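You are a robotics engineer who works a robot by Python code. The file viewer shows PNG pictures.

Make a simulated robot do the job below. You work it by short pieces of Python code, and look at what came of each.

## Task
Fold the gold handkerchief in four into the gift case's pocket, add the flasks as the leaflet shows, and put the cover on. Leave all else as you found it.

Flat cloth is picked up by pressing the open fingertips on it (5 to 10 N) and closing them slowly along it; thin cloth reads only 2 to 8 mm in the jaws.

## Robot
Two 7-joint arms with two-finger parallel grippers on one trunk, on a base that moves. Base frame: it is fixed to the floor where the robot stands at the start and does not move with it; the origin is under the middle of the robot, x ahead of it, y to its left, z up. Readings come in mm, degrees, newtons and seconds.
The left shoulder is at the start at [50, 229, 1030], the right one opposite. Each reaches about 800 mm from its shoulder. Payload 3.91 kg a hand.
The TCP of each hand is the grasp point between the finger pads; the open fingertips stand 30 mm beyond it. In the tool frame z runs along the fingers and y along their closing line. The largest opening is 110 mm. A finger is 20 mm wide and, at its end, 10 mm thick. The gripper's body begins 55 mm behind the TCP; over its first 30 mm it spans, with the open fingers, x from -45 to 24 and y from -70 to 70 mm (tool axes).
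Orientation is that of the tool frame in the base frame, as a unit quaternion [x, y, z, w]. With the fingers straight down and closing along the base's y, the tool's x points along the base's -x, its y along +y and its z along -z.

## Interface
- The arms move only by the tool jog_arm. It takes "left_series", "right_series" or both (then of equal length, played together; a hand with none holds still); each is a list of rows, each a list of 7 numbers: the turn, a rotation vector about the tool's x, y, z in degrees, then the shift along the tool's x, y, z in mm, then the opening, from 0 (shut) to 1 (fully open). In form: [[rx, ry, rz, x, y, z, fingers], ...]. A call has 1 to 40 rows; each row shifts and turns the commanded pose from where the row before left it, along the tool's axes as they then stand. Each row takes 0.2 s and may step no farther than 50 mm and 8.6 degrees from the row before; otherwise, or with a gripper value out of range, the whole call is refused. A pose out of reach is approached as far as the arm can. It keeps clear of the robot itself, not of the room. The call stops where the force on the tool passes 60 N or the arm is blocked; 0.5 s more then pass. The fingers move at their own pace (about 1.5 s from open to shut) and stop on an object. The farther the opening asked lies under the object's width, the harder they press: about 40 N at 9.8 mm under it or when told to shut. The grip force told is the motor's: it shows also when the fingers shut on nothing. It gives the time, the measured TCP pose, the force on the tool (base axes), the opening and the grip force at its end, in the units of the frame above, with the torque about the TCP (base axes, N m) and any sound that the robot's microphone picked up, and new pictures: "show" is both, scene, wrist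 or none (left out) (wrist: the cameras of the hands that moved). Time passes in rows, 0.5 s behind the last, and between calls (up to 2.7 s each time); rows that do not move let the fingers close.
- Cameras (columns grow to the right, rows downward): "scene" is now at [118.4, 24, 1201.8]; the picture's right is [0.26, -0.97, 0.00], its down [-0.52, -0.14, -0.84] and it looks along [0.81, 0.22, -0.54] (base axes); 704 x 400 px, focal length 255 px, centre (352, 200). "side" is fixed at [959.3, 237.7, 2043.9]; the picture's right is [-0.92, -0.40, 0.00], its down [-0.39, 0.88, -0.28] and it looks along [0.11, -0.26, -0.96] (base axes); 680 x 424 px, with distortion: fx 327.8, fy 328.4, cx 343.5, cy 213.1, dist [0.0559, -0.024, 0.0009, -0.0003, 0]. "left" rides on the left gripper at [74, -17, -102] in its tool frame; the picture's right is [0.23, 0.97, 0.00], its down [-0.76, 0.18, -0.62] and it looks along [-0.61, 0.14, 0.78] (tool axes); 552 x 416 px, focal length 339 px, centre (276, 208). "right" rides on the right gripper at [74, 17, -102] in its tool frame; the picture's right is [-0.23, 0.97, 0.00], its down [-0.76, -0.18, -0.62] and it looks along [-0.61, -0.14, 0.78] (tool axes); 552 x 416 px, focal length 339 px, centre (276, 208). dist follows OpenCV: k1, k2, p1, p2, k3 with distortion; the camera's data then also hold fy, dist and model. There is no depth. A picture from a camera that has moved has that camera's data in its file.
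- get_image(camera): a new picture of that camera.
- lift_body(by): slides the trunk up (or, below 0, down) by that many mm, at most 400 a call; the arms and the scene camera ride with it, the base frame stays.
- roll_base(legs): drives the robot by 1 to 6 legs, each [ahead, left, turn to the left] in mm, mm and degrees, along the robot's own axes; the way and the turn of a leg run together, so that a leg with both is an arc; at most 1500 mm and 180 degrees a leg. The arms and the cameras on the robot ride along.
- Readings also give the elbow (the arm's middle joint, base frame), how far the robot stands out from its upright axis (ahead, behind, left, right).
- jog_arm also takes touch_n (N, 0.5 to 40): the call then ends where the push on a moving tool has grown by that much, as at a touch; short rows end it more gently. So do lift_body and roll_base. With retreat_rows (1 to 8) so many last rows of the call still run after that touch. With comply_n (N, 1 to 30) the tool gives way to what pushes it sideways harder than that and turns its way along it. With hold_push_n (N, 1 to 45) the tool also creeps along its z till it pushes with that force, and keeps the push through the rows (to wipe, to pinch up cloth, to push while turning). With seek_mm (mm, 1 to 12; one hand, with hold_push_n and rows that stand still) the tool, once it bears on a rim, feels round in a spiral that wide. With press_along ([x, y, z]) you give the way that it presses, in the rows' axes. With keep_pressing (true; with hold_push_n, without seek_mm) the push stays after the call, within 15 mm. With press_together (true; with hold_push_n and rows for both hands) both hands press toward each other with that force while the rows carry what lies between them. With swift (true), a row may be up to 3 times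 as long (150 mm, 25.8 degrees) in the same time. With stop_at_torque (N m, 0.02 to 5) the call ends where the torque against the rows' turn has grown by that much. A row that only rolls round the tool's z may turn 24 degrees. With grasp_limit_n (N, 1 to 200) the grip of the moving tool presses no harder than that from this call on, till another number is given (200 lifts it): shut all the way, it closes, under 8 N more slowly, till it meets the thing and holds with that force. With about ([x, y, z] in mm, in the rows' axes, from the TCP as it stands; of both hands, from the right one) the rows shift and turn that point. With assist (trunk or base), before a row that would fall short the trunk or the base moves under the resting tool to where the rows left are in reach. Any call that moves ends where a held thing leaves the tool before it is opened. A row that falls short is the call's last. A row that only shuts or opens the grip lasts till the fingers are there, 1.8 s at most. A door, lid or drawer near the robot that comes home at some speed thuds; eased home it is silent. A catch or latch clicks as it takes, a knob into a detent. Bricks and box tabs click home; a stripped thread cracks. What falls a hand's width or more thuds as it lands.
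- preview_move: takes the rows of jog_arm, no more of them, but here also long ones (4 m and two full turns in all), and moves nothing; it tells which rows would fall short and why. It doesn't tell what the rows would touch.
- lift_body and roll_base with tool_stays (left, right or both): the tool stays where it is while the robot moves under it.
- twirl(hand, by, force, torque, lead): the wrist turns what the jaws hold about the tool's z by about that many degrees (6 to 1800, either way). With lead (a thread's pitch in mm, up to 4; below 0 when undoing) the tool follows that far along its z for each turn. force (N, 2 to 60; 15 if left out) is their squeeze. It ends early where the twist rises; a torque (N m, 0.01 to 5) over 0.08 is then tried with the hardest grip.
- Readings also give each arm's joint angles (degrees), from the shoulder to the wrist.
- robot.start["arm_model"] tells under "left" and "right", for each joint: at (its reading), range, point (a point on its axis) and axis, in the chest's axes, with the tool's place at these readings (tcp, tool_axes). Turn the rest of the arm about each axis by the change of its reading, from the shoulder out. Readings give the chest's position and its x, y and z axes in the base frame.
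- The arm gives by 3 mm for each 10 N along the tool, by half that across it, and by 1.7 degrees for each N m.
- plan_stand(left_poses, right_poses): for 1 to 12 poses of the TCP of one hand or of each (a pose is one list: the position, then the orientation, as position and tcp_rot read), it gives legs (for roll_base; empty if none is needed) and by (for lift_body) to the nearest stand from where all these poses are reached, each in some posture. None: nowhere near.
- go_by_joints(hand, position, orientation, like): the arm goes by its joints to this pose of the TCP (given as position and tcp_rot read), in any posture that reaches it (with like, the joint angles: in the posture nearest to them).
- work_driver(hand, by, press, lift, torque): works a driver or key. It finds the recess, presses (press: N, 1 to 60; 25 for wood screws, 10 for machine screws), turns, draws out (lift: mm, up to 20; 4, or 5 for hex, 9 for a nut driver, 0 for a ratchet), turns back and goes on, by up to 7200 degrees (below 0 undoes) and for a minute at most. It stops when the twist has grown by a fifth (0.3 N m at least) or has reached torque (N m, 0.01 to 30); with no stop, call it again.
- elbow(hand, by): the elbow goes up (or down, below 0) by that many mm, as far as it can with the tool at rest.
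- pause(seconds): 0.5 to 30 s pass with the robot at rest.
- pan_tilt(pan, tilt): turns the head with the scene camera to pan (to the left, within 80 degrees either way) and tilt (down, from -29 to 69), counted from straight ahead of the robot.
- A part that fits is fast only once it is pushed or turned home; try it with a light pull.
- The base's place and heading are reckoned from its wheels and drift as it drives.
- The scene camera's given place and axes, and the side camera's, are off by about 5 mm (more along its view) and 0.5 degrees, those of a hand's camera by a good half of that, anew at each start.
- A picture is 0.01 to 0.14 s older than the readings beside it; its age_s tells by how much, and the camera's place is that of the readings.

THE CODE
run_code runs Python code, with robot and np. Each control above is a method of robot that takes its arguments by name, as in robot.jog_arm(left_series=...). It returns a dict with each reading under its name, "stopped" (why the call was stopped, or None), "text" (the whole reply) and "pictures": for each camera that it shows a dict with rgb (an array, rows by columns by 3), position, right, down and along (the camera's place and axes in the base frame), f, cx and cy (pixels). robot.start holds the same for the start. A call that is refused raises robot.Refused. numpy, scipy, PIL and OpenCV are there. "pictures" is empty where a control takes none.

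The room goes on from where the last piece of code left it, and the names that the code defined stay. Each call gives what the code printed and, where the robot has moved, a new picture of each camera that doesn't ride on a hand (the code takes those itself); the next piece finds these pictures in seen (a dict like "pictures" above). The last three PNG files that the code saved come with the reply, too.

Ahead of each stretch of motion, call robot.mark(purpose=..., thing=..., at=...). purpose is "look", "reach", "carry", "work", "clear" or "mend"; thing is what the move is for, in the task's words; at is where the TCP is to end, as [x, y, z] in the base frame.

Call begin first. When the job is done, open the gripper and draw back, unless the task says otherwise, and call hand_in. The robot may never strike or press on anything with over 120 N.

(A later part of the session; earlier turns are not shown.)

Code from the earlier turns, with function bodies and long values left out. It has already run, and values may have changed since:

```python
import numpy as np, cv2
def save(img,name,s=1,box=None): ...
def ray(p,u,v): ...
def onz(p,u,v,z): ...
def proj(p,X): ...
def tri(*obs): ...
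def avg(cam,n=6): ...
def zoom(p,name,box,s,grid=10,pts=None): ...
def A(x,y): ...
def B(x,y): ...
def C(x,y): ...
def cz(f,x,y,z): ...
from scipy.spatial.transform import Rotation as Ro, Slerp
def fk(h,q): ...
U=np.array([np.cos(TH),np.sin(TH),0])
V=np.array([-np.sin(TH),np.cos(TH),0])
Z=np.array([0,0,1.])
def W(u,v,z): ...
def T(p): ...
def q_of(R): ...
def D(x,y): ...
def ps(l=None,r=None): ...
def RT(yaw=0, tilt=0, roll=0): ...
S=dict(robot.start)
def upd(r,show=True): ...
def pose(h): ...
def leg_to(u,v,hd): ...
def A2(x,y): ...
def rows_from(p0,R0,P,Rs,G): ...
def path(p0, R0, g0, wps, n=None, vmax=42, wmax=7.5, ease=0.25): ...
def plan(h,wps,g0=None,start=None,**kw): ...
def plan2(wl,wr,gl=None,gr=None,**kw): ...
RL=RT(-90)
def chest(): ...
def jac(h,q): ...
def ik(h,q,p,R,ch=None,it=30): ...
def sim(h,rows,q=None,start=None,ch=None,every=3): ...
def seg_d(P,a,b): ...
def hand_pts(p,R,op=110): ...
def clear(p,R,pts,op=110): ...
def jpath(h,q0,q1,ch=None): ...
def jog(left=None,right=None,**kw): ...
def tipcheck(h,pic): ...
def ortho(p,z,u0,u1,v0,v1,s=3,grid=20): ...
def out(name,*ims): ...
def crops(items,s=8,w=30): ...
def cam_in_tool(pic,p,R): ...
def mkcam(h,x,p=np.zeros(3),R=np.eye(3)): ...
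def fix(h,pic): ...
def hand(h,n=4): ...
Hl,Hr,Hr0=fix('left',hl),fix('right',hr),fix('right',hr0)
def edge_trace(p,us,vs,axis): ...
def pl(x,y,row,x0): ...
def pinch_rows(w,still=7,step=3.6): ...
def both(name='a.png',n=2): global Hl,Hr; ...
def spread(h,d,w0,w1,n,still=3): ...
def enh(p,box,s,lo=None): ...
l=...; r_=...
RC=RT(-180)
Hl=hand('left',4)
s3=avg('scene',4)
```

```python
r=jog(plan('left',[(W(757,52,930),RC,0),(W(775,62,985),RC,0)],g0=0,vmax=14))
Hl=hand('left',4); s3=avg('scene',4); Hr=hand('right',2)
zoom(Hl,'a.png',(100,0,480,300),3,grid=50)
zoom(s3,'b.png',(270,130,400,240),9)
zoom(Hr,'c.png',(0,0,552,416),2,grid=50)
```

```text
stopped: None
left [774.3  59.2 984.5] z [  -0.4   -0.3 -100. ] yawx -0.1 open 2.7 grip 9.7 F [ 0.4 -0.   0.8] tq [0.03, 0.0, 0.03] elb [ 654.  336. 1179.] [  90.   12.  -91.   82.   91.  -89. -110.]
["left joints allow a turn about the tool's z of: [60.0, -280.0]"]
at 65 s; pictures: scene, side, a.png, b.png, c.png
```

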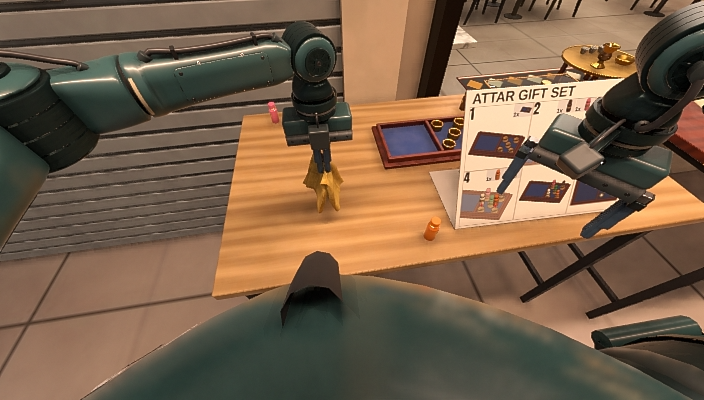

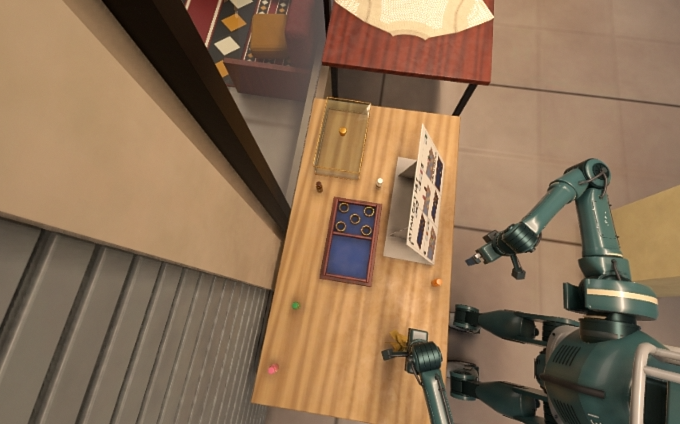

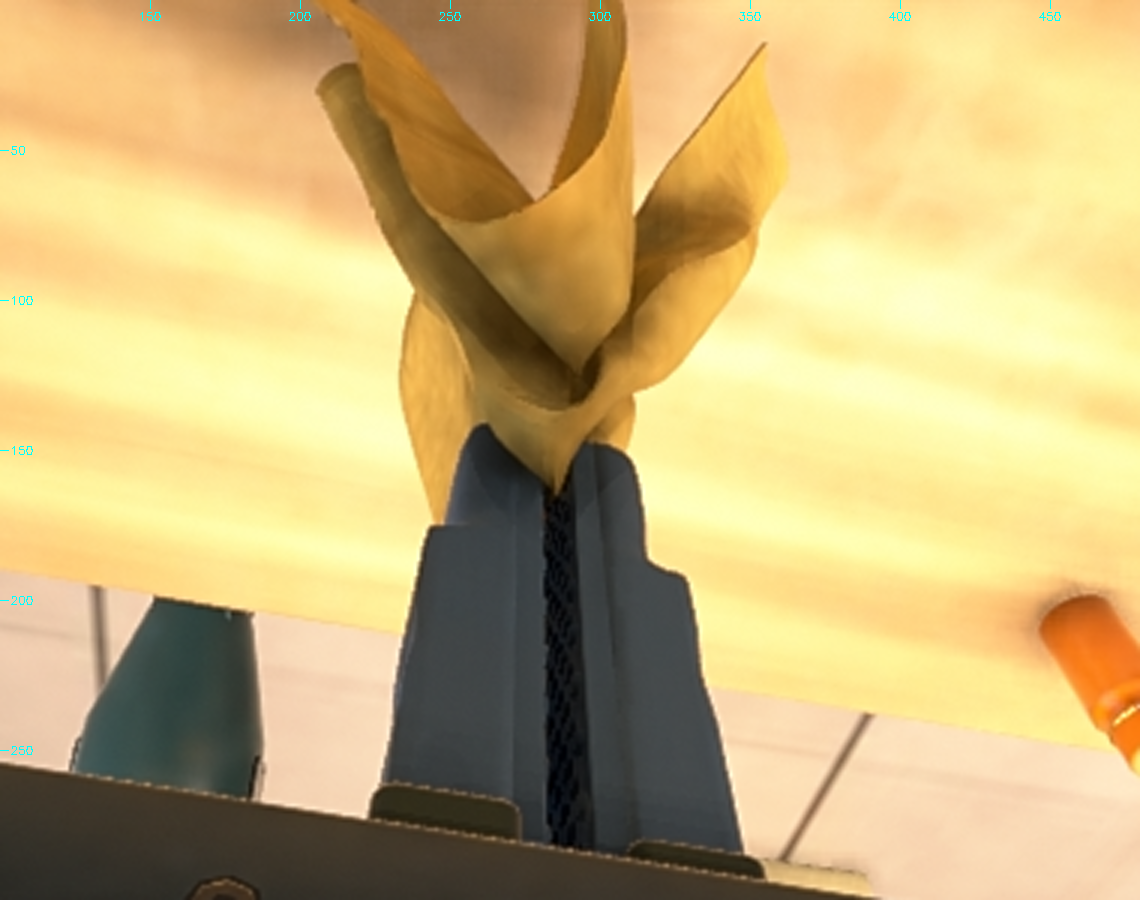

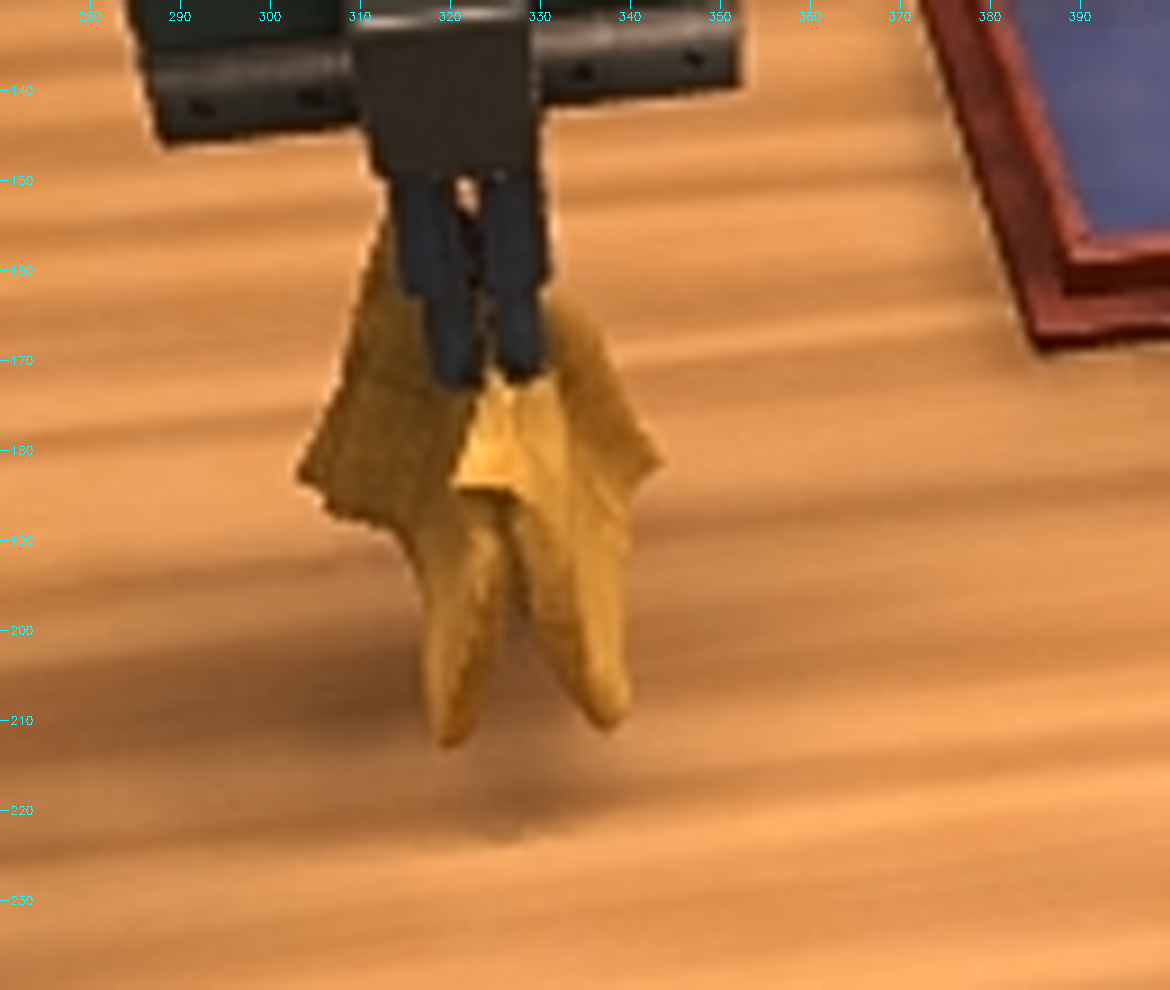

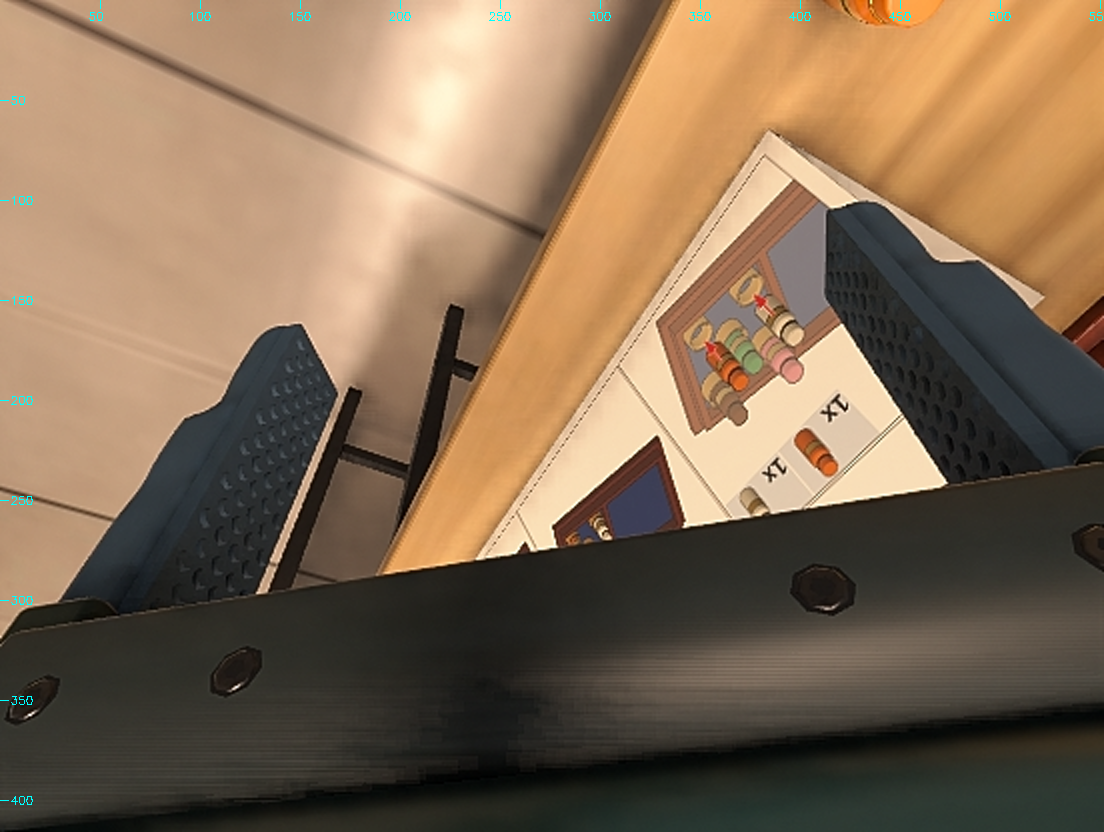

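```python
OFF=np.array([2,-9.5,0])
def sT(f,x,y,z): return T(onz(*f(x,y),z))+OFF
OBJ={}
for n,f,x,y,z in [('pink',B,127,662,868),('green',B,270,274,868),('orange',B,1134,132,868),('white',C,541,545,868),('brown',C,172,562,868),
 ('rFR',C,324,706,832),('rNR',C,474,728,832),('rM',C,390,773,832),('rFL',C,305,818,832),('rNL',C,457,841,832),
 ('pFR',C,257,866,828),('pNR',C,487,898,828),('pNL',C,460,1138,828),('pFL',C,217,1102,828),('knob',C,318,245,915),('leafTL',C,699,925,1067),('leafTR',C,796,199,1067)]:
    OBJ[n]=sT(f,x,y,z); print(n,OBJ[n])
def ps(l):
    o=robot.plan_stand(left_poses=[np.round(p,1).tolist()+q_of(R) for p,R in l])
    if o.get('legs'):
        x,y,h=S['robot x, y, heading']; L=o['legs']; a=np.radians(h)
        p=np.array([x+L[0][0]*np.cos(a)-L[0][1]*np.sin(a),y+L[0][0]*np.sin(a)+L[0][1]*np.cos(a),0])
        return T(p)[:2],round(h+sum(k[2] for k in L)-14.2),o['by']
    return o['text']
for u in (1000,1050,1100,1150,1200,1230,1260):
    print(u,[ps([(W(u,v,900),RT())]) for v in(0,-300)])
```

```text
pink [1190.7  205.9  868. ]
green [1157.    -1.2  868. ]
orange [ 676.4 -162.9  868. ]
white [ 929.8 -505.5  868. ]
brown [1161.  -454.9  868. ]
rFR [1051.  -387.1  832. ]
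rNR [ 953.4 -388.5  832. ]
rM [1002.  -349.9  832. ]
rFL [1050.6 -311.8  832. ]
rNL [ 953.3 -313.   832. ]
pFR [1075.5 -277.   828. ]
pNR [ 929.3 -280.8  828. ]
pNL [ 924.6 -131.9  828. ]
pFL [1073.8 -128.5  828. ]
knob [1101.9 -666.8  915. ]
leafTL [ 834.4 -232.6 1067. ]
leafTR [ 827.9 -650.8 1067. ]
1000 [(array([445.9, -88.3]), -15, 0.0), (array([ 445.5, -313.3]), -15, -100.0)]
1050 [(array([371.1,  61.8]), -60, 0.0), (array([ 370.6, -238.2]), -60, 0.0)]
1100 [(array([371. , -13.2]), -60, -100.0), (array([ 370.5, -313.2]), -60, -100.0)]
1150 [(array([371. , -13.2]), -60, -100.0), (array([ 445.6, -238.3]), -90, -300.0)]
1200 ['legs: None\nby: None', 'legs: None\nby: None']
1230 ['legs: None\nby: None', 'legs: None\nby: None']
1260 ['legs: None\nby: None', 'legs: None\nby: None']
at 65 s; pictures: scene, side
```

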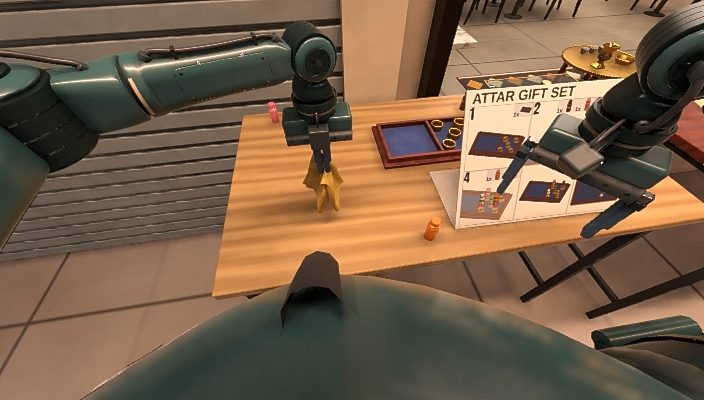

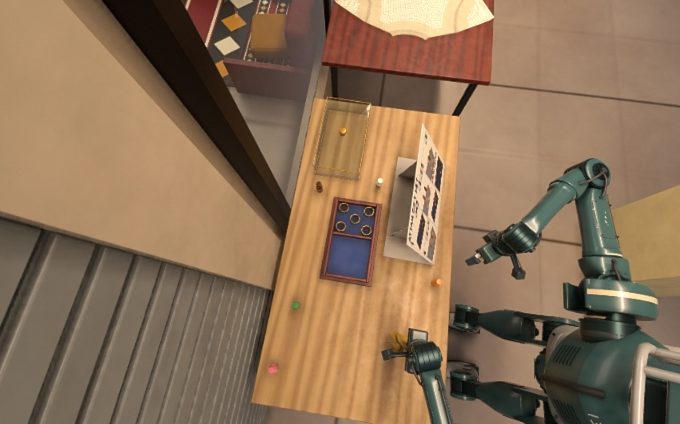

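```python
sd=avg('side',6)
im=sd['rgb']; g=dict(sd); g['rgb']=(255*(im/255.)**0.6).astype(np.uint8)
zoom(g,'a.png',(440,270,640,424),7,grid=20)
g=dict(Hr0); g['rgb']=(255*(Hr0['rgb']/255.)**0.6).astype(np.uint8); zoom(g,'b.png',(0,0,220,120),6,grid=20)
g=dict(s3); g['rgb']=(255*(s3['rgb']/255.)**0.6).astype(np.uint8); zoom(g,'c.png',(540,290,704,400),6,grid=20)
```

```text
at 65 s; pictures: a.png, b.png, c.png
```

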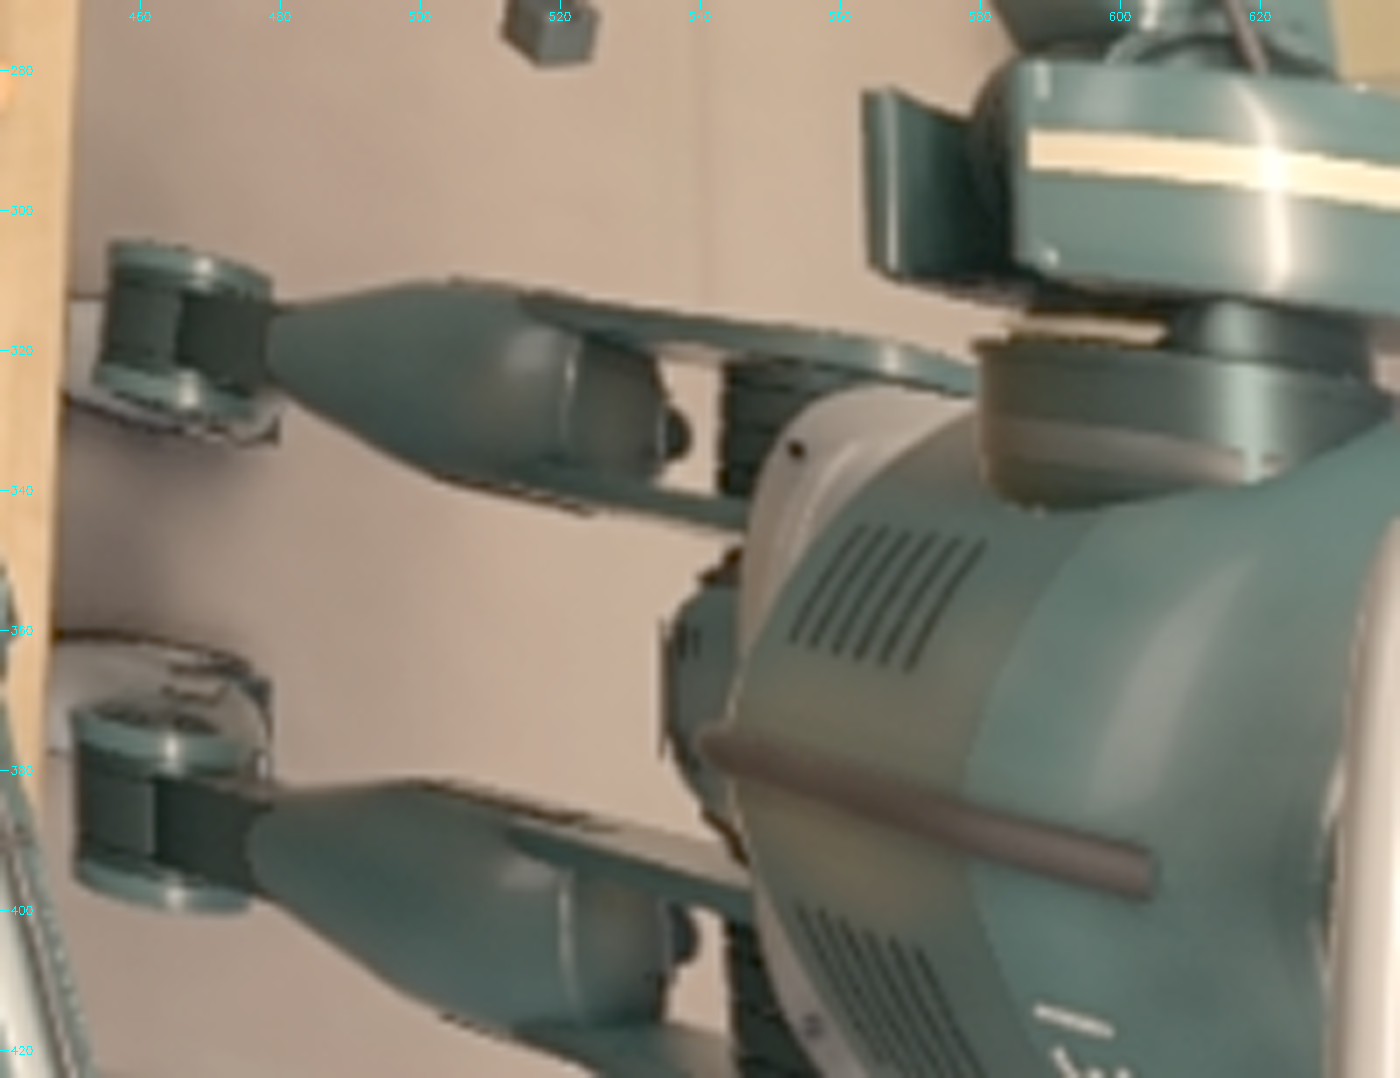

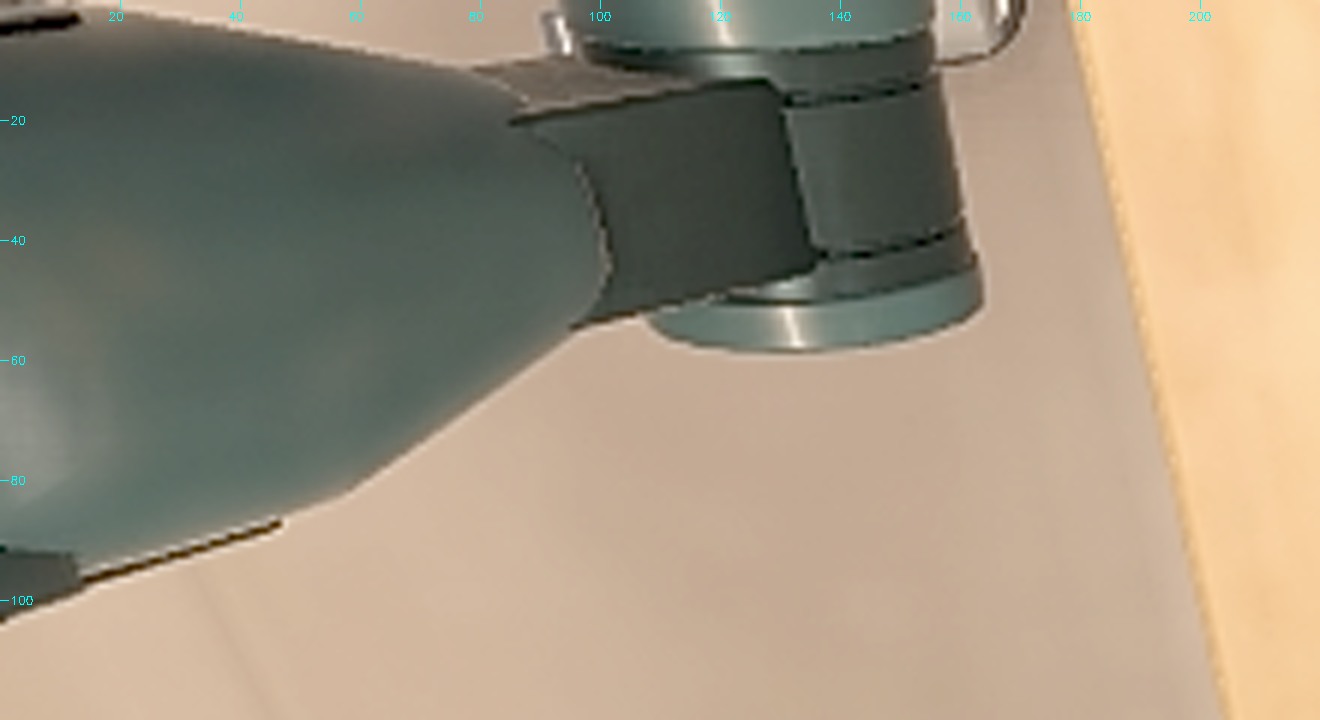

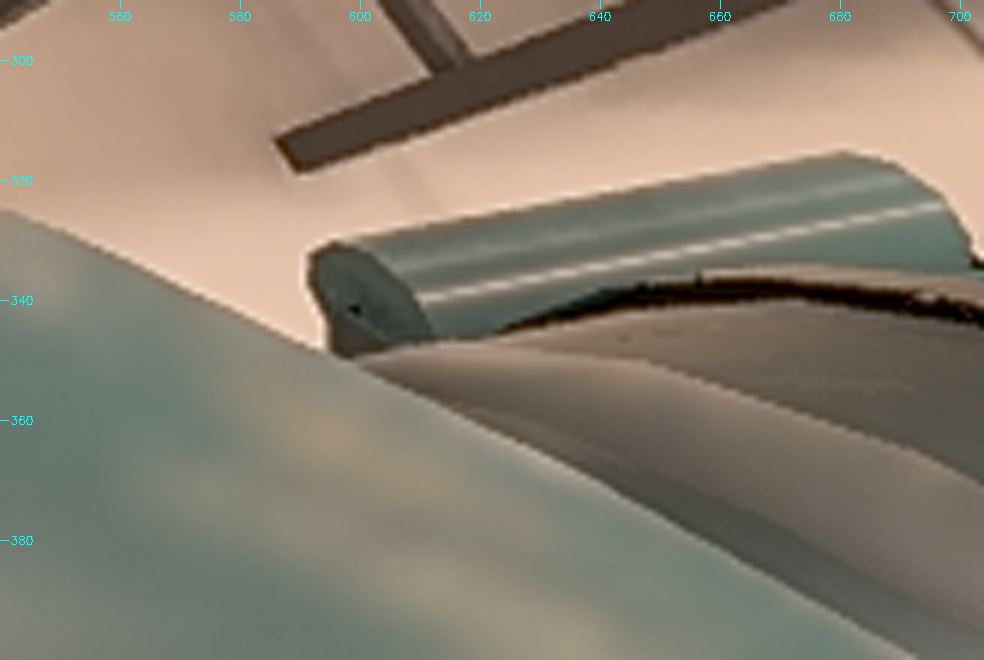

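```python
def E(x,y): return (sd,440+x/7,270+y/7)
def rel(p):
    c,Cm=chest(); d=Cm.T@(p-c); return np.array([d[0],d[1],p[2]]).round()
def sfix(p): q=dict(p); q['position']=p['position']+W(2,-9.5,0); return q
sdf=sfix(sd)
def E(x,y): return (sdf,440+x/7,270+y/7)
for n,a,b in [('knee top',E(180,330),(Hr0,133,28)),('thigh tip',E(268,345),(Hr0,100,38)),('thigh shine',E(535,350),(Hr0,5,72))]:
    X,e=tri(a,b); print(n,rel(X),e)
for z in(600,650,700,750,800,850):
    print(z,[rel(onz(*E(x,y),z))[:2] for x,y in[(570,340),(570,470),(565,880),(565,1020),(725,370),(725,490),(665,690)]])
```

```text
knee top [ 161. -136.  525.] [np.float64(0.8), np.float64(0.8)]
thigh tip [ 139. -133.  606.] [np.float64(0.5), np.float64(0.5)]
thigh shine [  18. -155.  668.] [np.float64(1.5), np.float64(1.5)]
600 [array([ -36., -167.]), array([-36., -95.]), array([-33., 118.]), array([-33., 186.]), array([-124., -166.]), array([-123., -100.]), array([-88.,  12.])]
650 [array([ -11., -164.]), array([-11., -95.]), array([ -8., 111.]), array([ -8., 177.]), array([ -95., -163.]), array([-94., -99.]), array([-61.,   9.])]
700 [array([  15., -161.]), array([ 14., -94.]), array([ 17., 105.]), array([ 17., 168.]), array([ -67., -160.]), array([-66., -98.]), array([-34.,   6.])]
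750 [array([  40., -158.]), array([ 40., -93.]), array([42., 98.]), array([ 42., 159.]), array([ -39., -157.]), array([-38., -97.]), array([-7.,  3.])]
800 [array([  65., -155.]), array([ 65., -92.]), array([67., 91.]), array([ 67., 150.]), array([ -11., -154.]), array([-10., -97.]), array([20.,  0.])]
850 [array([  90., -151.]), array([ 90., -92.]), array([92., 85.]), array([ 92., 141.]), array([  18., -150.]), array([ 19., -96.]), array([47., -3.])]
at 65 s; pictures: none, as the robot has not moved
```

```python
LB=np.array([W(681+(834-681)*a,v,803+(1069-803)*a) for a in np.linspace(0,1,16) for v in np.linspace(-655,-228,30)]+
            [W(uu,v,803+(zz)) for v in(-310,-560) for uu,zz in[(850,0),(830,40),(810,80),(790,120),(775,150)]])
def CH(u,v,hd,z): return W(u,v,z),Ro.from_euler('z',14.2+hd,degrees=True).as_matrix()
def RG(az,t): return RT(az,t,180)
def seq(h,q,start,ch,legs,verbose=True):
    p,R=start
    for name,wps in legs:
        rows=plan(h,wps,g0=40,start=(p,R)); o=sim(h,rows,q=q,start=(p,R),ch=ch,every=0)
        cl=[clear(a[0],a[1],a[3],40) for a in o]; mn={k:min(c[k] for c in cl) for k in cl[0]}
        p,R,q,pts,e=o[-1]
        if verbose: print(f'{name:10s}',len(rows),q.round().astype(int),'elb',T(pts[3]).round(),'err',round(max(a[4] for a in o),1),mn,'j7',int(min(a[2][6] for a in o)))
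    return q,(p,R)
def basemove(q,st,a,b,n=12):
    for t in np.linspace(0,1,n):
        ch=CH(*(np.array(a)*(1-t)+np.array(b)*t)); q,e,pts=ik('left',q,*st,ch)
    print('base',q.round(),round(e,1),T(pts[3]).round()); return q,ch
def O(n,z,du=0,dv=0): return W(OBJ[n][0]+du,OBJ[n][1]+dv,z)
def tryB(B_):
    q,st=seq('left',S['left_joint angles'],pose('left'),chest(),[('pre',[(W(855,10,985),RC,0)])])
    q,ch=basemove(q,st,(296,62,0,1184),B_)
    q,st=seq('left',q,st,ch,[('pocket0',[(W(1000,-70,930),RC,0)]),('pocket1',[(W(1000,-240,845),RC,0)]),
     ('pink',[(W(1000,-235,930),RC,0),(W(1100,80,950),RG(20,25),0),(O('pink',855),RG(28,32),0)]),
     ('rFL',[(O('pink',940,-30,-20),RG(25,32),0),(O('rFL',940),RG(-25,32),0),(O('rFL',867),RG(-25,32),0)]),
     ('brown',[(O('rFL',950),RG(-25,32),0),(O('brown',930,-20,20),RG(-33,32),0),(O('brown',855),RG(-33,32),0)]),
     ('rFR',[(O('brown',940,-20,15),RG(-33,32),0),(O('rFR',940),RG(-33,32),0),(O('rFR',867),RG(-33,32),0)]),
     ('green',[(O('rFR',950),RG(-33,32),0),(O('green',950,-20),RG(10,10),0),(O('green',855),RG(10,10),0)]),
     ('rM',[(O('green',950,-10),RG(10,10),0),(O('rM',950),RG(-10,10),0),(O('rM',867),RG(-10,10),0)])])
    return q,st
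for B_ in [(440,-260,-35,1184),(440,-260,-35,1230)]:
    print(B_); qB,stB=tryB(B_)
```

```text
(440, -260, -35, 1184)
pre        3 [  90   -7  -91   45   91  -89 -129] elb [ 652.  232. 1179.] err 0.0 {'upper': 441, 'fore': 213, 'wrist': 185, 'hand': 160} j7 -128
base [  91.  125.  -93.  136.   88.  -89. -135.] 0.0 [ 630.  209. 1181.]
pocket0    5 [  89   91 -101  107   86  -79 -129] elb [ 800.  146. 1180.] err 0.0 {'upper': 213, 'fore': 182, 'wrist': 163, 'hand': 127} j7 -132
pocket1    5 [  81   61 -106   96   83  -67 -108] elb [ 898.   17. 1153.] err 0.0 {'upper': 159, 'fore': 101, 'wrist': 112, 'hand': 127} j7 -125
pink       21 [  78   80 -121   45  101  -31 -145] elb [ 842.  106. 1159.] err 0.0 {'upper': 162, 'fore': 102, 'wrist': 106, 'hand': 111} j7 -144
rFL        25 [  85   56 -113  102   46  -52 -103] elb [ 907.   -5. 1161.] err 0.0 {'upper': 150, 'fore': 66, 'wrist': 70, 'hand': 104} j7 -142
brown      12 [  79   24 -106   46   77  -41 -144] elb [ 908. -176. 1123.] err 0.0 {'upper': 29, 'fore': 56, 'wrist': 70, 'hand': 99} j7 -144
rFR        10 [  86   45 -113   92   52  -48 -109] elb [ 920.  -66. 1160.] err 0.0 {'upper': 39, 'fore': 65, 'wrist': 77, 'hand': 102} j7 -143
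green      23 [  88   73 -117   63   97  -55 -145] elb [ 866.   77. 1171.] err 0.0 {'upper': 118, 'fore': 67, 'wrist': 77, 'hand': 98} j7 -144
rM         22 [  90   43 -114   92   78  -64 -101] elb [ 922.  -74. 1176.] err 0.0 {'upper': 117, 'fore': 72, 'wrist': 80, 'hand': 85} j7 -144
(440, -260, -35, 1230)
pre        3 [  90   -7  -91   45   91  -89 -129] elb [ 652.  232. 1179.] err 0.0 {'upper': 441, 'fore': 213, 'wrist': 185, 'hand': 160} j7 -128
base [  84.  124.  -99.  135.   82.  -77. -134.] 0.0 [ 639.  208. 1243.]
pocket0    5 [  85   89 -105  105   85  -70 -128] elb [ 810.  139. 1223.] err 0.0 {'upper': 233, 'fore': 182, 'wrist': 163, 'hand': 127} j7 -131
pocket1    5 [  77   57 -108   91   81  -61 -108] elb [ 901.    3. 1183.] err 0.0 {'upper': 170, 'fore': 101, 'wrist': 112, 'hand': 127} j7 -124
pink       21 [  64   72 -118   35  117  -26 -153] elb [ 857.   82. 1173.] err 0.0 {'upper': 174, 'fore': 102, 'wrist': 106, 'hand': 111} j7 -153
rFL        25 [  82   53 -118   97   41  -46  -97] elb [ 911.  -23. 1193.] err 0.0 {'upper': 161, 'fore': 67, 'wrist': 70, 'hand': 104} j7 -148
brown      12 [  74   19 -109   36   83  -35 -149] elb [ 895. -197. 1144.] err 0.0 {'upper': 32, 'fore': 51, 'wrist': 70, 'hand': 99} j7 -148
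rFR        10 [  84   41 -120   87   48  -42 -103] elb [ 921.  -86. 1195.] err 0.0 {'upper': 47, 'fore': 66, 'wrist': 77, 'hand': 102} j7 -146
green      23 [  84   68 -124   58  105  -47 -147] elb [ 879.   56. 1205.] err 0.0 {'upper': 132, 'fore': 71, 'wrist': 77, 'hand': 98} j7 -147
rM         22 [  89   39 -122   88   79  -55 -100] elb [ 923.  -95. 1215.] err 0.0 {'upper': 134, 'fore': 78, 'wrist': 80, 'hand': 85} j7 -146
at 65 s; pictures: none, as the robot has not moved
```

```python
robot.mark(purpose='carry',thing='gold handkerchief',at=W(1000,-240,845).round().tolist())
r=jog(plan('left',[(W(850,12,985),RC,0)],g0=0,vmax=20))
L=leg_to(438,-255,14.2-35);print(L)
r=upd(robot.roll_base(legs=[L],tool_stays='left')); print(r['text'])
x,y,h=S['robot x, y, heading'];print(T(np.array([x,y,0])),h-14.2,T(pose('left')[0]),T(np.array(S['left_elbow'])))
Hl=hand('left',2);zoom(Hl,'a.png',(0,0,552,416),2,grid=50)
```

```text
stopped: None
left [852.7  13.4 984.3] z [  -0.1    0.4 -100. ] yawx -0.1 open 2.7 grip 10.0 F [-0.2 -0.8  0.3] tq [-0.01, -0.03, 0.0] elb [ 654.  239. 1177.] [  90.   -6.  -90.   47.   90.  -90. -128.]
["left joints allow a turn about the tool's z of: [40.0, -300.0]"]
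[234.4, -263.5, -34.9]
stopped: None
time: 74.0
left_position: [820.6, 214.9, 984.7]
left_tcp_rot: [0.992, 0.126, 0.0, -0.004]
left_ft_force: [-0.1, -0.2, -0.5]
left_torque: [-0.02, 0.01, 0.04]
left_opening: 2.7
left_grip_force: 9.7
left_joint angles: [89.7, 125.5, -90.6, 136.5, 89.2, -89.5, -134.0]
left_elbow: [555.2, 353.1, 1177.2]
right_position: [646.5, -545.7, 1037.7]
right_tcp_rot: [0.58, 0.815, 0.003, -0.001]
right_ft_force: [0.9, 0.3, -0.4]
right_torque: [-0.01, 0.0, 0.03]
right_opening: 108.4
right_grip_force: 0.0
right_joint angles: [84.0, 86.6, -71.7, 137.5, -80.9, 98.3, -78.2]
right_elbow: [380.8, -682.0, 1180.6]
trunk travel left (down, up): [-399.0, 104.0]
robot x, y, heading: [490.3, -149.3, -20.6]
stands out: [348.0, 295.0, 550.0, 600.0]
chest position: [488.1, -148.5, 1177.8]
chest axes: [[0.9365, -0.3506, -0.0004], [0.3506, 0.9365, 0.0], [0.0003, -0.0001, 1.0]]
head pan, tilt: [-8.0, 51.9]
[ 438.7 -265.     0. ] -34.8 [848.2   7.  984.7] [ 624.9  206.1 1177.2]
at 75 s; pictures: scene, side, a.png
```

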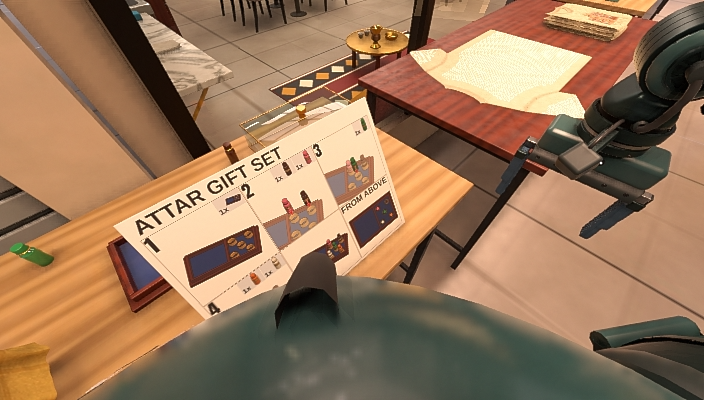

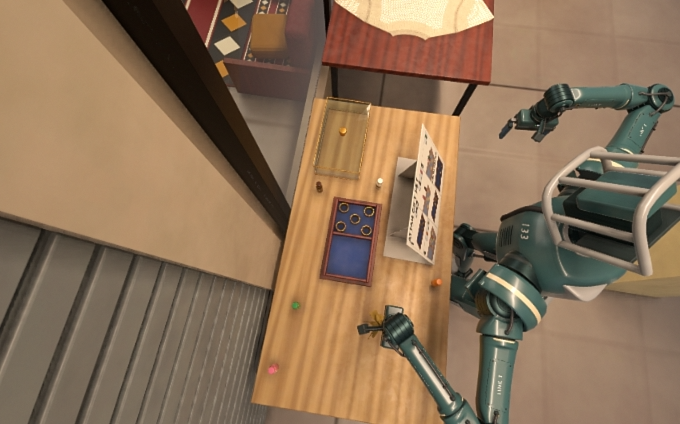

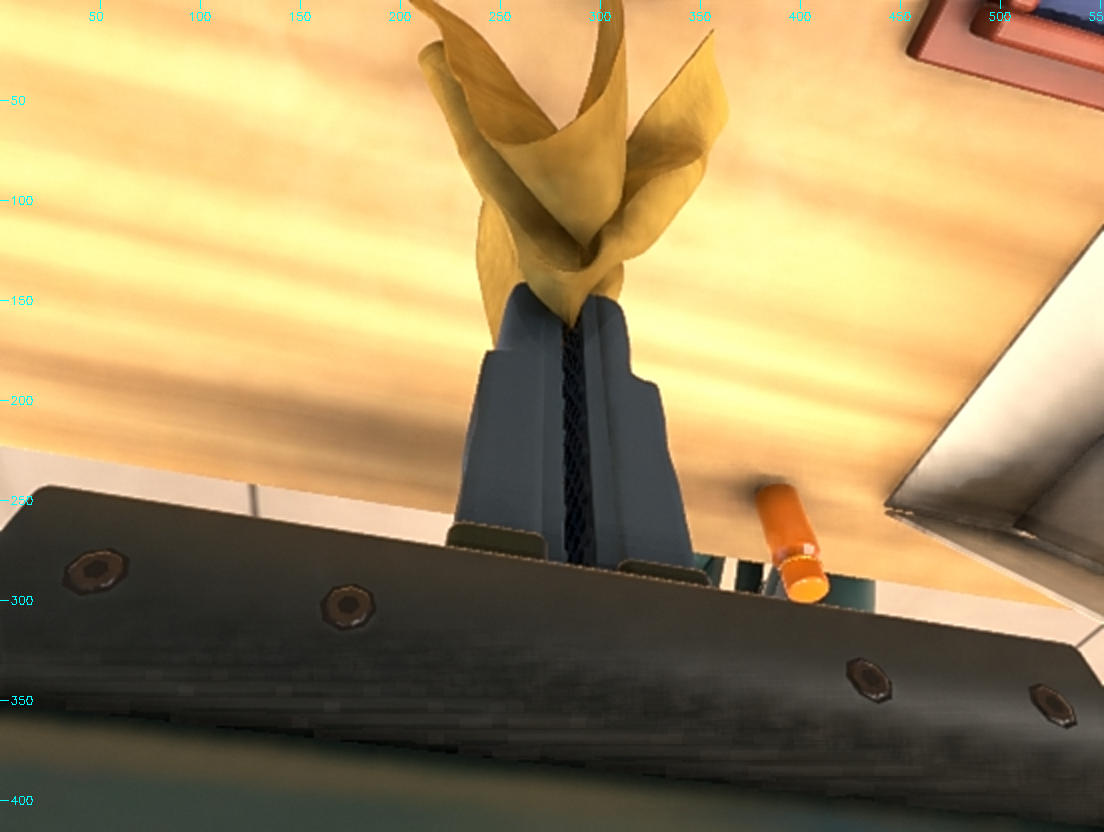

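```python
print('base nearL',T(onz(Hl,453,27.5,808)),'orange',T(onz(Hl,403.5,292,868)),'leaf corner',T(onz(Hl,443,252,803)))
H_a=Hl
rows=plan('left',[(W(950,-25,975),RC,0),(W(1000,-70,945),RC,0)],g0=0,vmax=25)
print(robot.preview_move(left_series=rows)['text'])
r=jog(rows)
Hl=hand('left',4);zoom(Hl,'a.png',(0,0,552,330),2.6,grid=50)
out('b.png',ortho(Hl,828,880,1100,-300,-80,4))
zoom(avg('side',3),'c.png',(300,190,420,330),7)
```

```text
base nearL [ 905.6 -107.6  808. ] orange [ 681.1 -160.8  868. ] leaf corner [ 688.6 -228.1  803. ]
every row is in reach
stopped: None
left [1001.6  -69.9  945.9] z [  -0.2    0.  -100. ] yawx -0.2 open 2.7 grip 9.8 F [-0.5  0.3  0.4] tq [0.03, -0.02, 0.01] elb [ 794.  142. 1176.] [  83.   92.  -91.  106.   88.  -82. -130.]
["left joints allow a turn about the tool's z of: [40.0, -300.0]"]
at 78 s; pictures: scene, side, a.png, b.png, c.png
```

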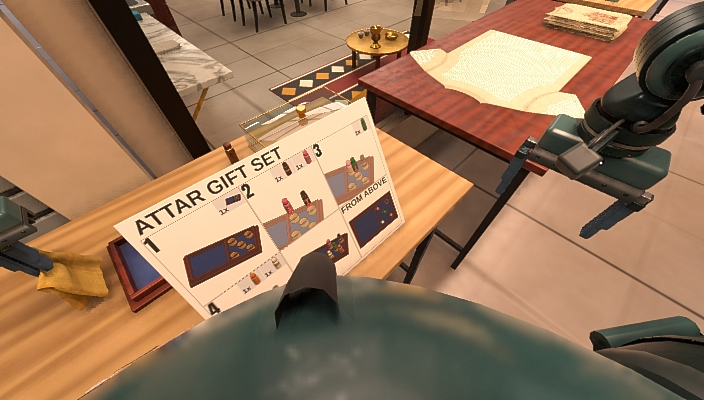

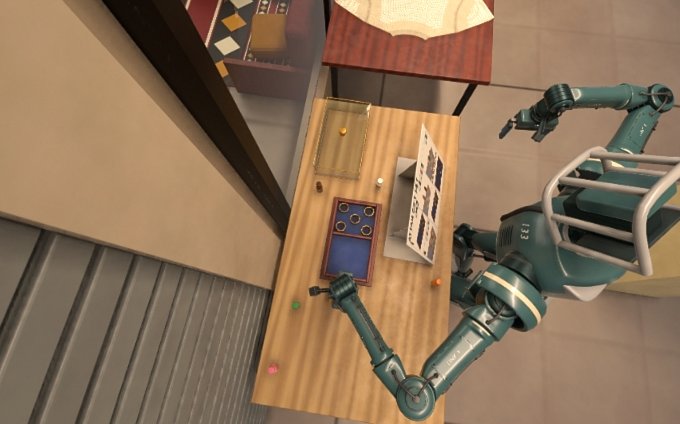

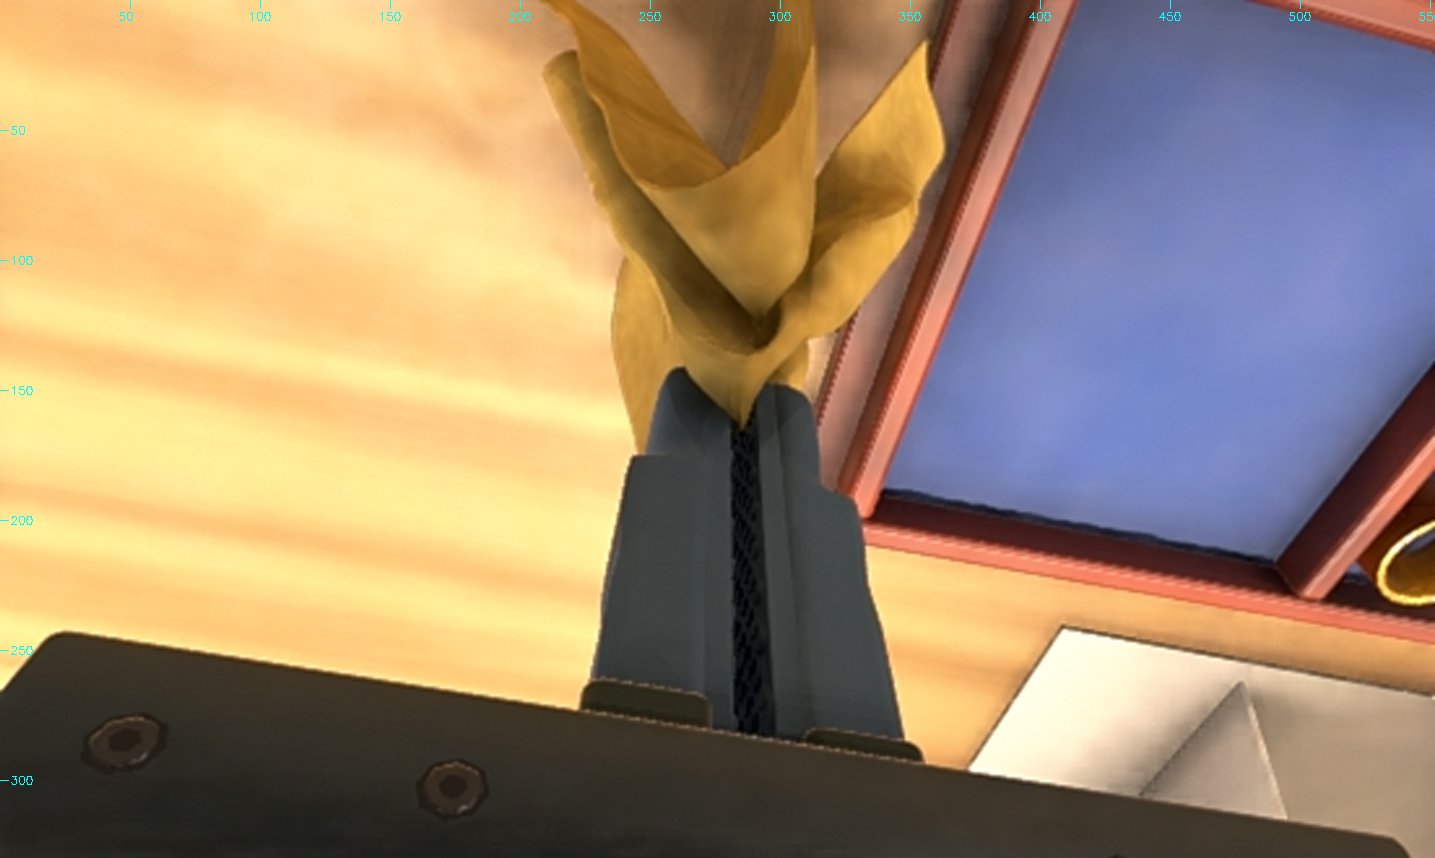

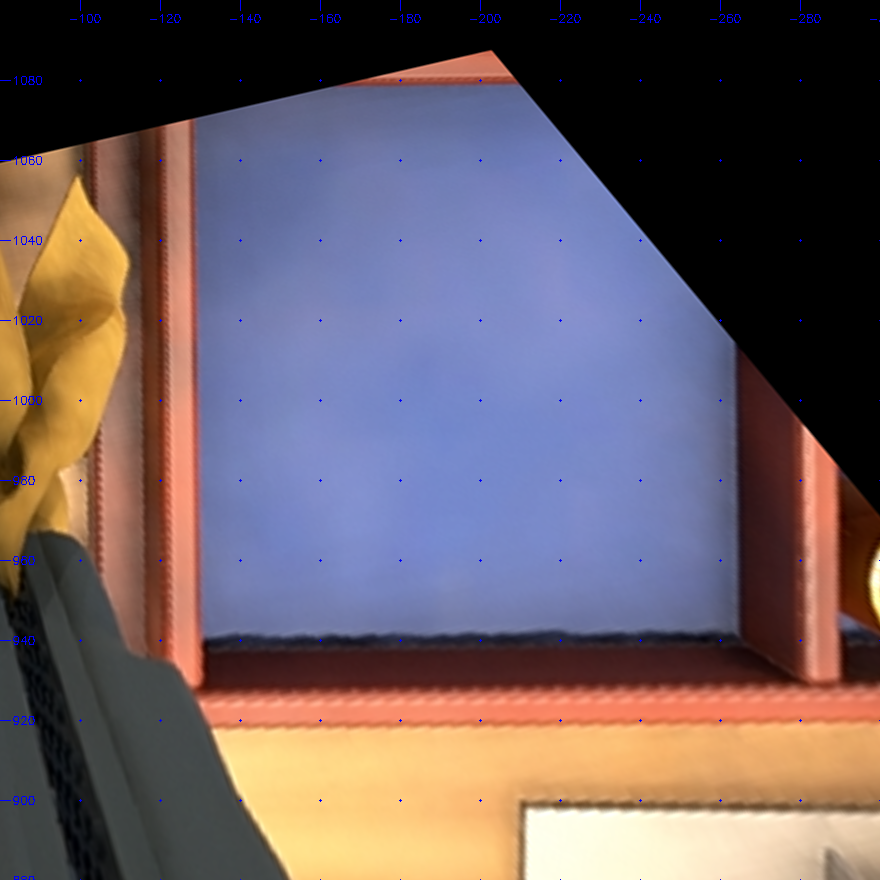

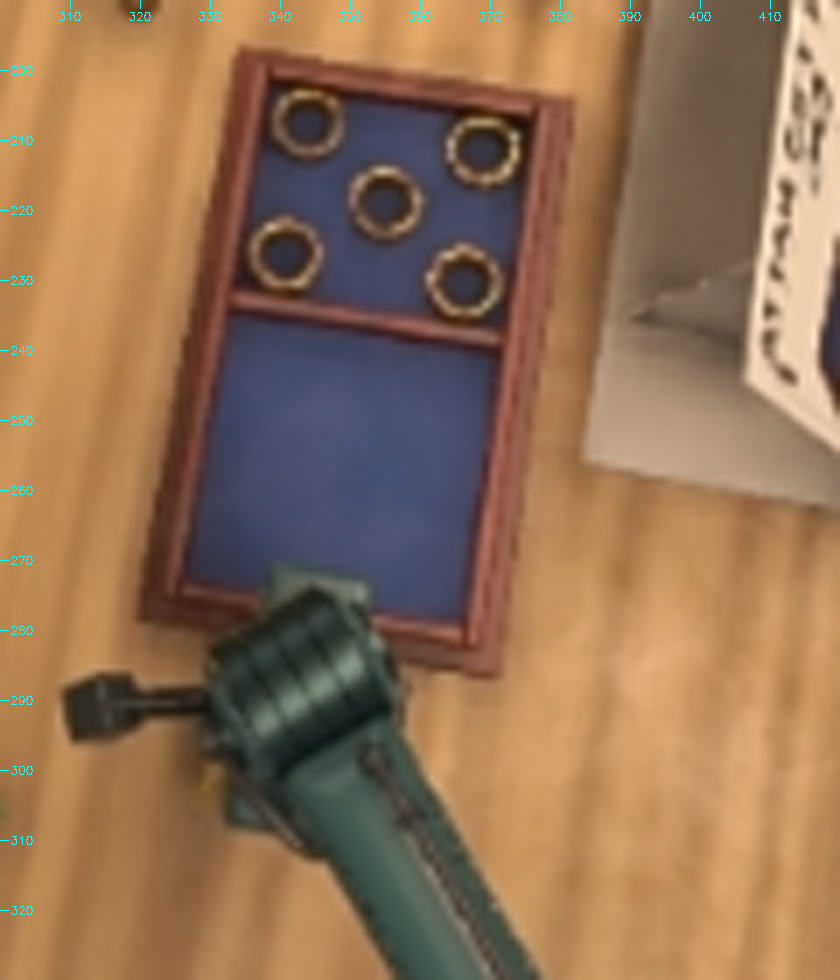

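```python
s3=avg('scene',4); zoom(s3,'a.png',(0,210,150,330),9)
def onv(p,uu,vv,v):
    o,d=ray(p,uu,vv); return o+d*(v-o@V)/(d@V)
for uu,vv in[(37,290),(50,251),(102,260),(108,294),(80,308)]:
    print([T(onv(s3,uu,vv,v)) for v in(-70,-85)])
print('tip',proj(s3,pose('left')[0]-30*Z))
```

```text
[array([939. , -70. , 932.8]), array([915. , -85. , 955.1])]
[array([1054. ,  -70. ,  894.3]), array([1023.3,  -85. ,  918.7])]
[array([1120.7,  -70. ,  750. ]), array([1086.3,  -85. ,  782.7])]
[array([1002.7,  -70. ,  769.1]), array([975. , -85. , 800.7])]
[array([931.6, -70. , 856.9]), array([907.9, -85. , 883.4])]
tip [ 42.37745307 265.93247917]
at 78 s; pictures: a.png
```

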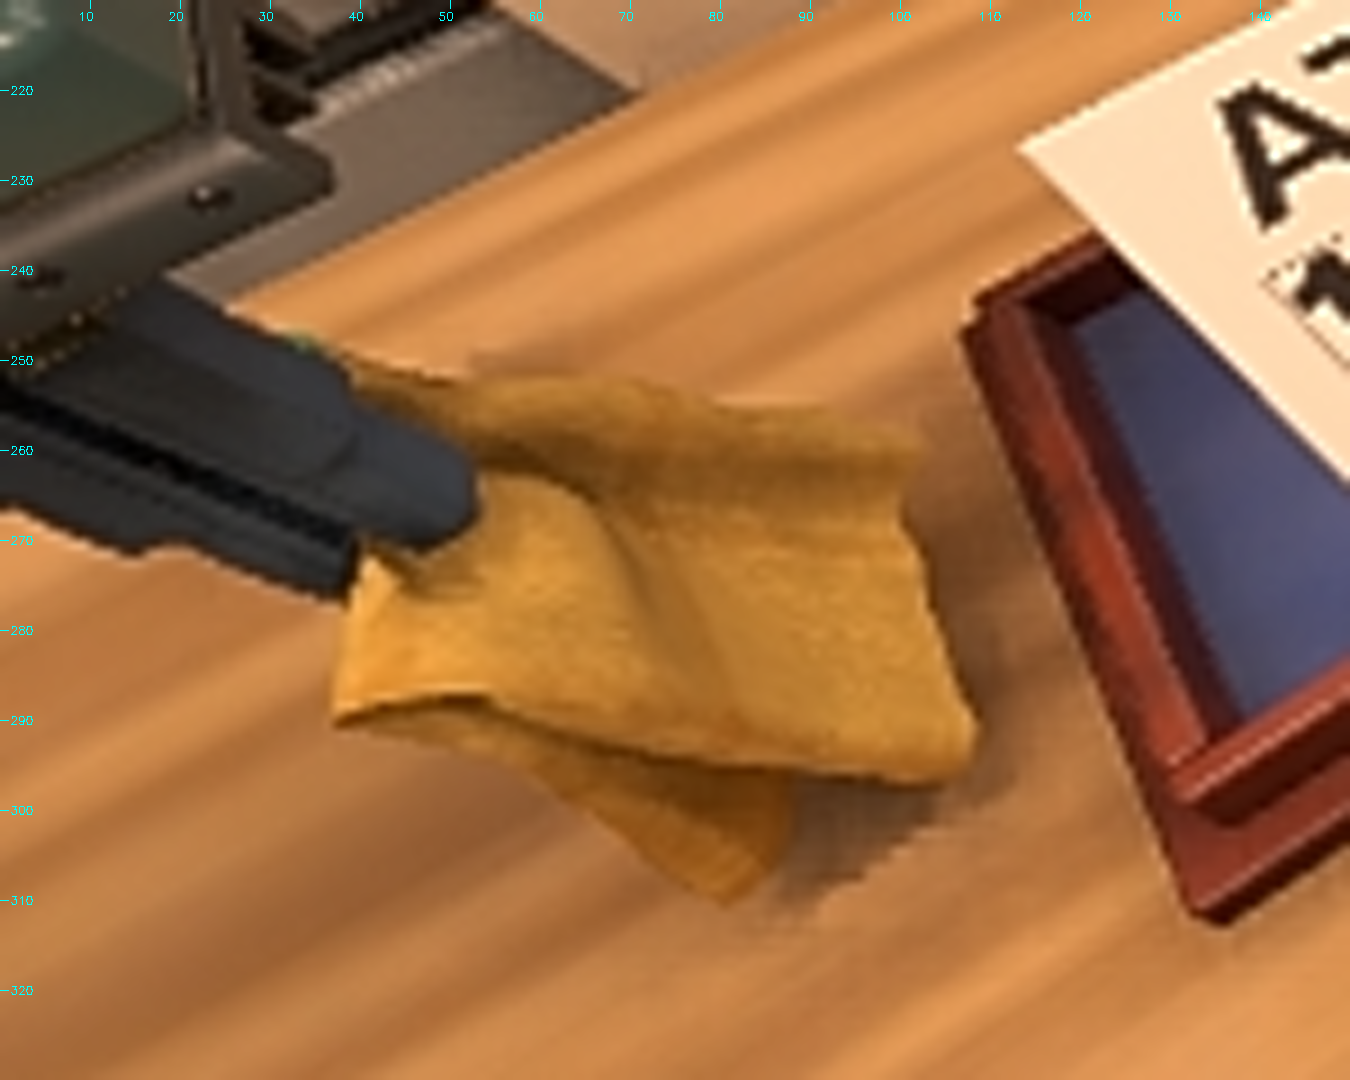

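```python
def RCt(t): return Ro.from_rotvec(U*np.radians(t)).as_matrix()@RC   # tips trail toward +v
print(T(RCt(20)[:,2]*100))
def tipw(u,v,z,R): return W(u,v,z)-30*R[:,2]
wps=[(tipw(1001,v,z,RCt(t)),RCt(t),0) for v,z,t in[(-108,906,3),(-150,874,10),(-195,848,17),(-230,834,20)]]
rows=plan('left',wps,g0=0,vmax=13)
print(len(rows),robot.preview_move(left_series=rows)['text'],[min(clear(p,R,pts,10).values()) for p,R,q,pts,e in sim('left',rows,every=0)])
r=jog(rows)
Hl=hand('left',4);zoom(Hl,'a.png',(0,0,552,330),2.6,grid=50)
out('b.png',ortho(Hl,818,900,1100,-300,-100,4.5))
zoom(avg('side',3),'c.png',(300,190,420,310),7)
```

```text
[  0.   34.2 -94. ]
17 every row is in reach [140, 136, 130, 125, 121, 120, 122, 120, 115, 111, 104, 99, 94, 91, 88, 86, 85]
stopped: None
left [1001.4 -240.5  862.3] z [  0.2  33.9 -94.1] yawx 0.2 open 2.7 grip 10.1 F [-0.4 -0.2  0.3] tq [0.0, 0.0, 0.01] elb [ 909.  -37. 1140.] [  80.   51. -101.   90.   79.  -90. -104.]
["left joints allow a turn about the tool's z of: [70.0, -280.0]"]
at 82 s; pictures: scene, side, a.png, b.png, c.png
```

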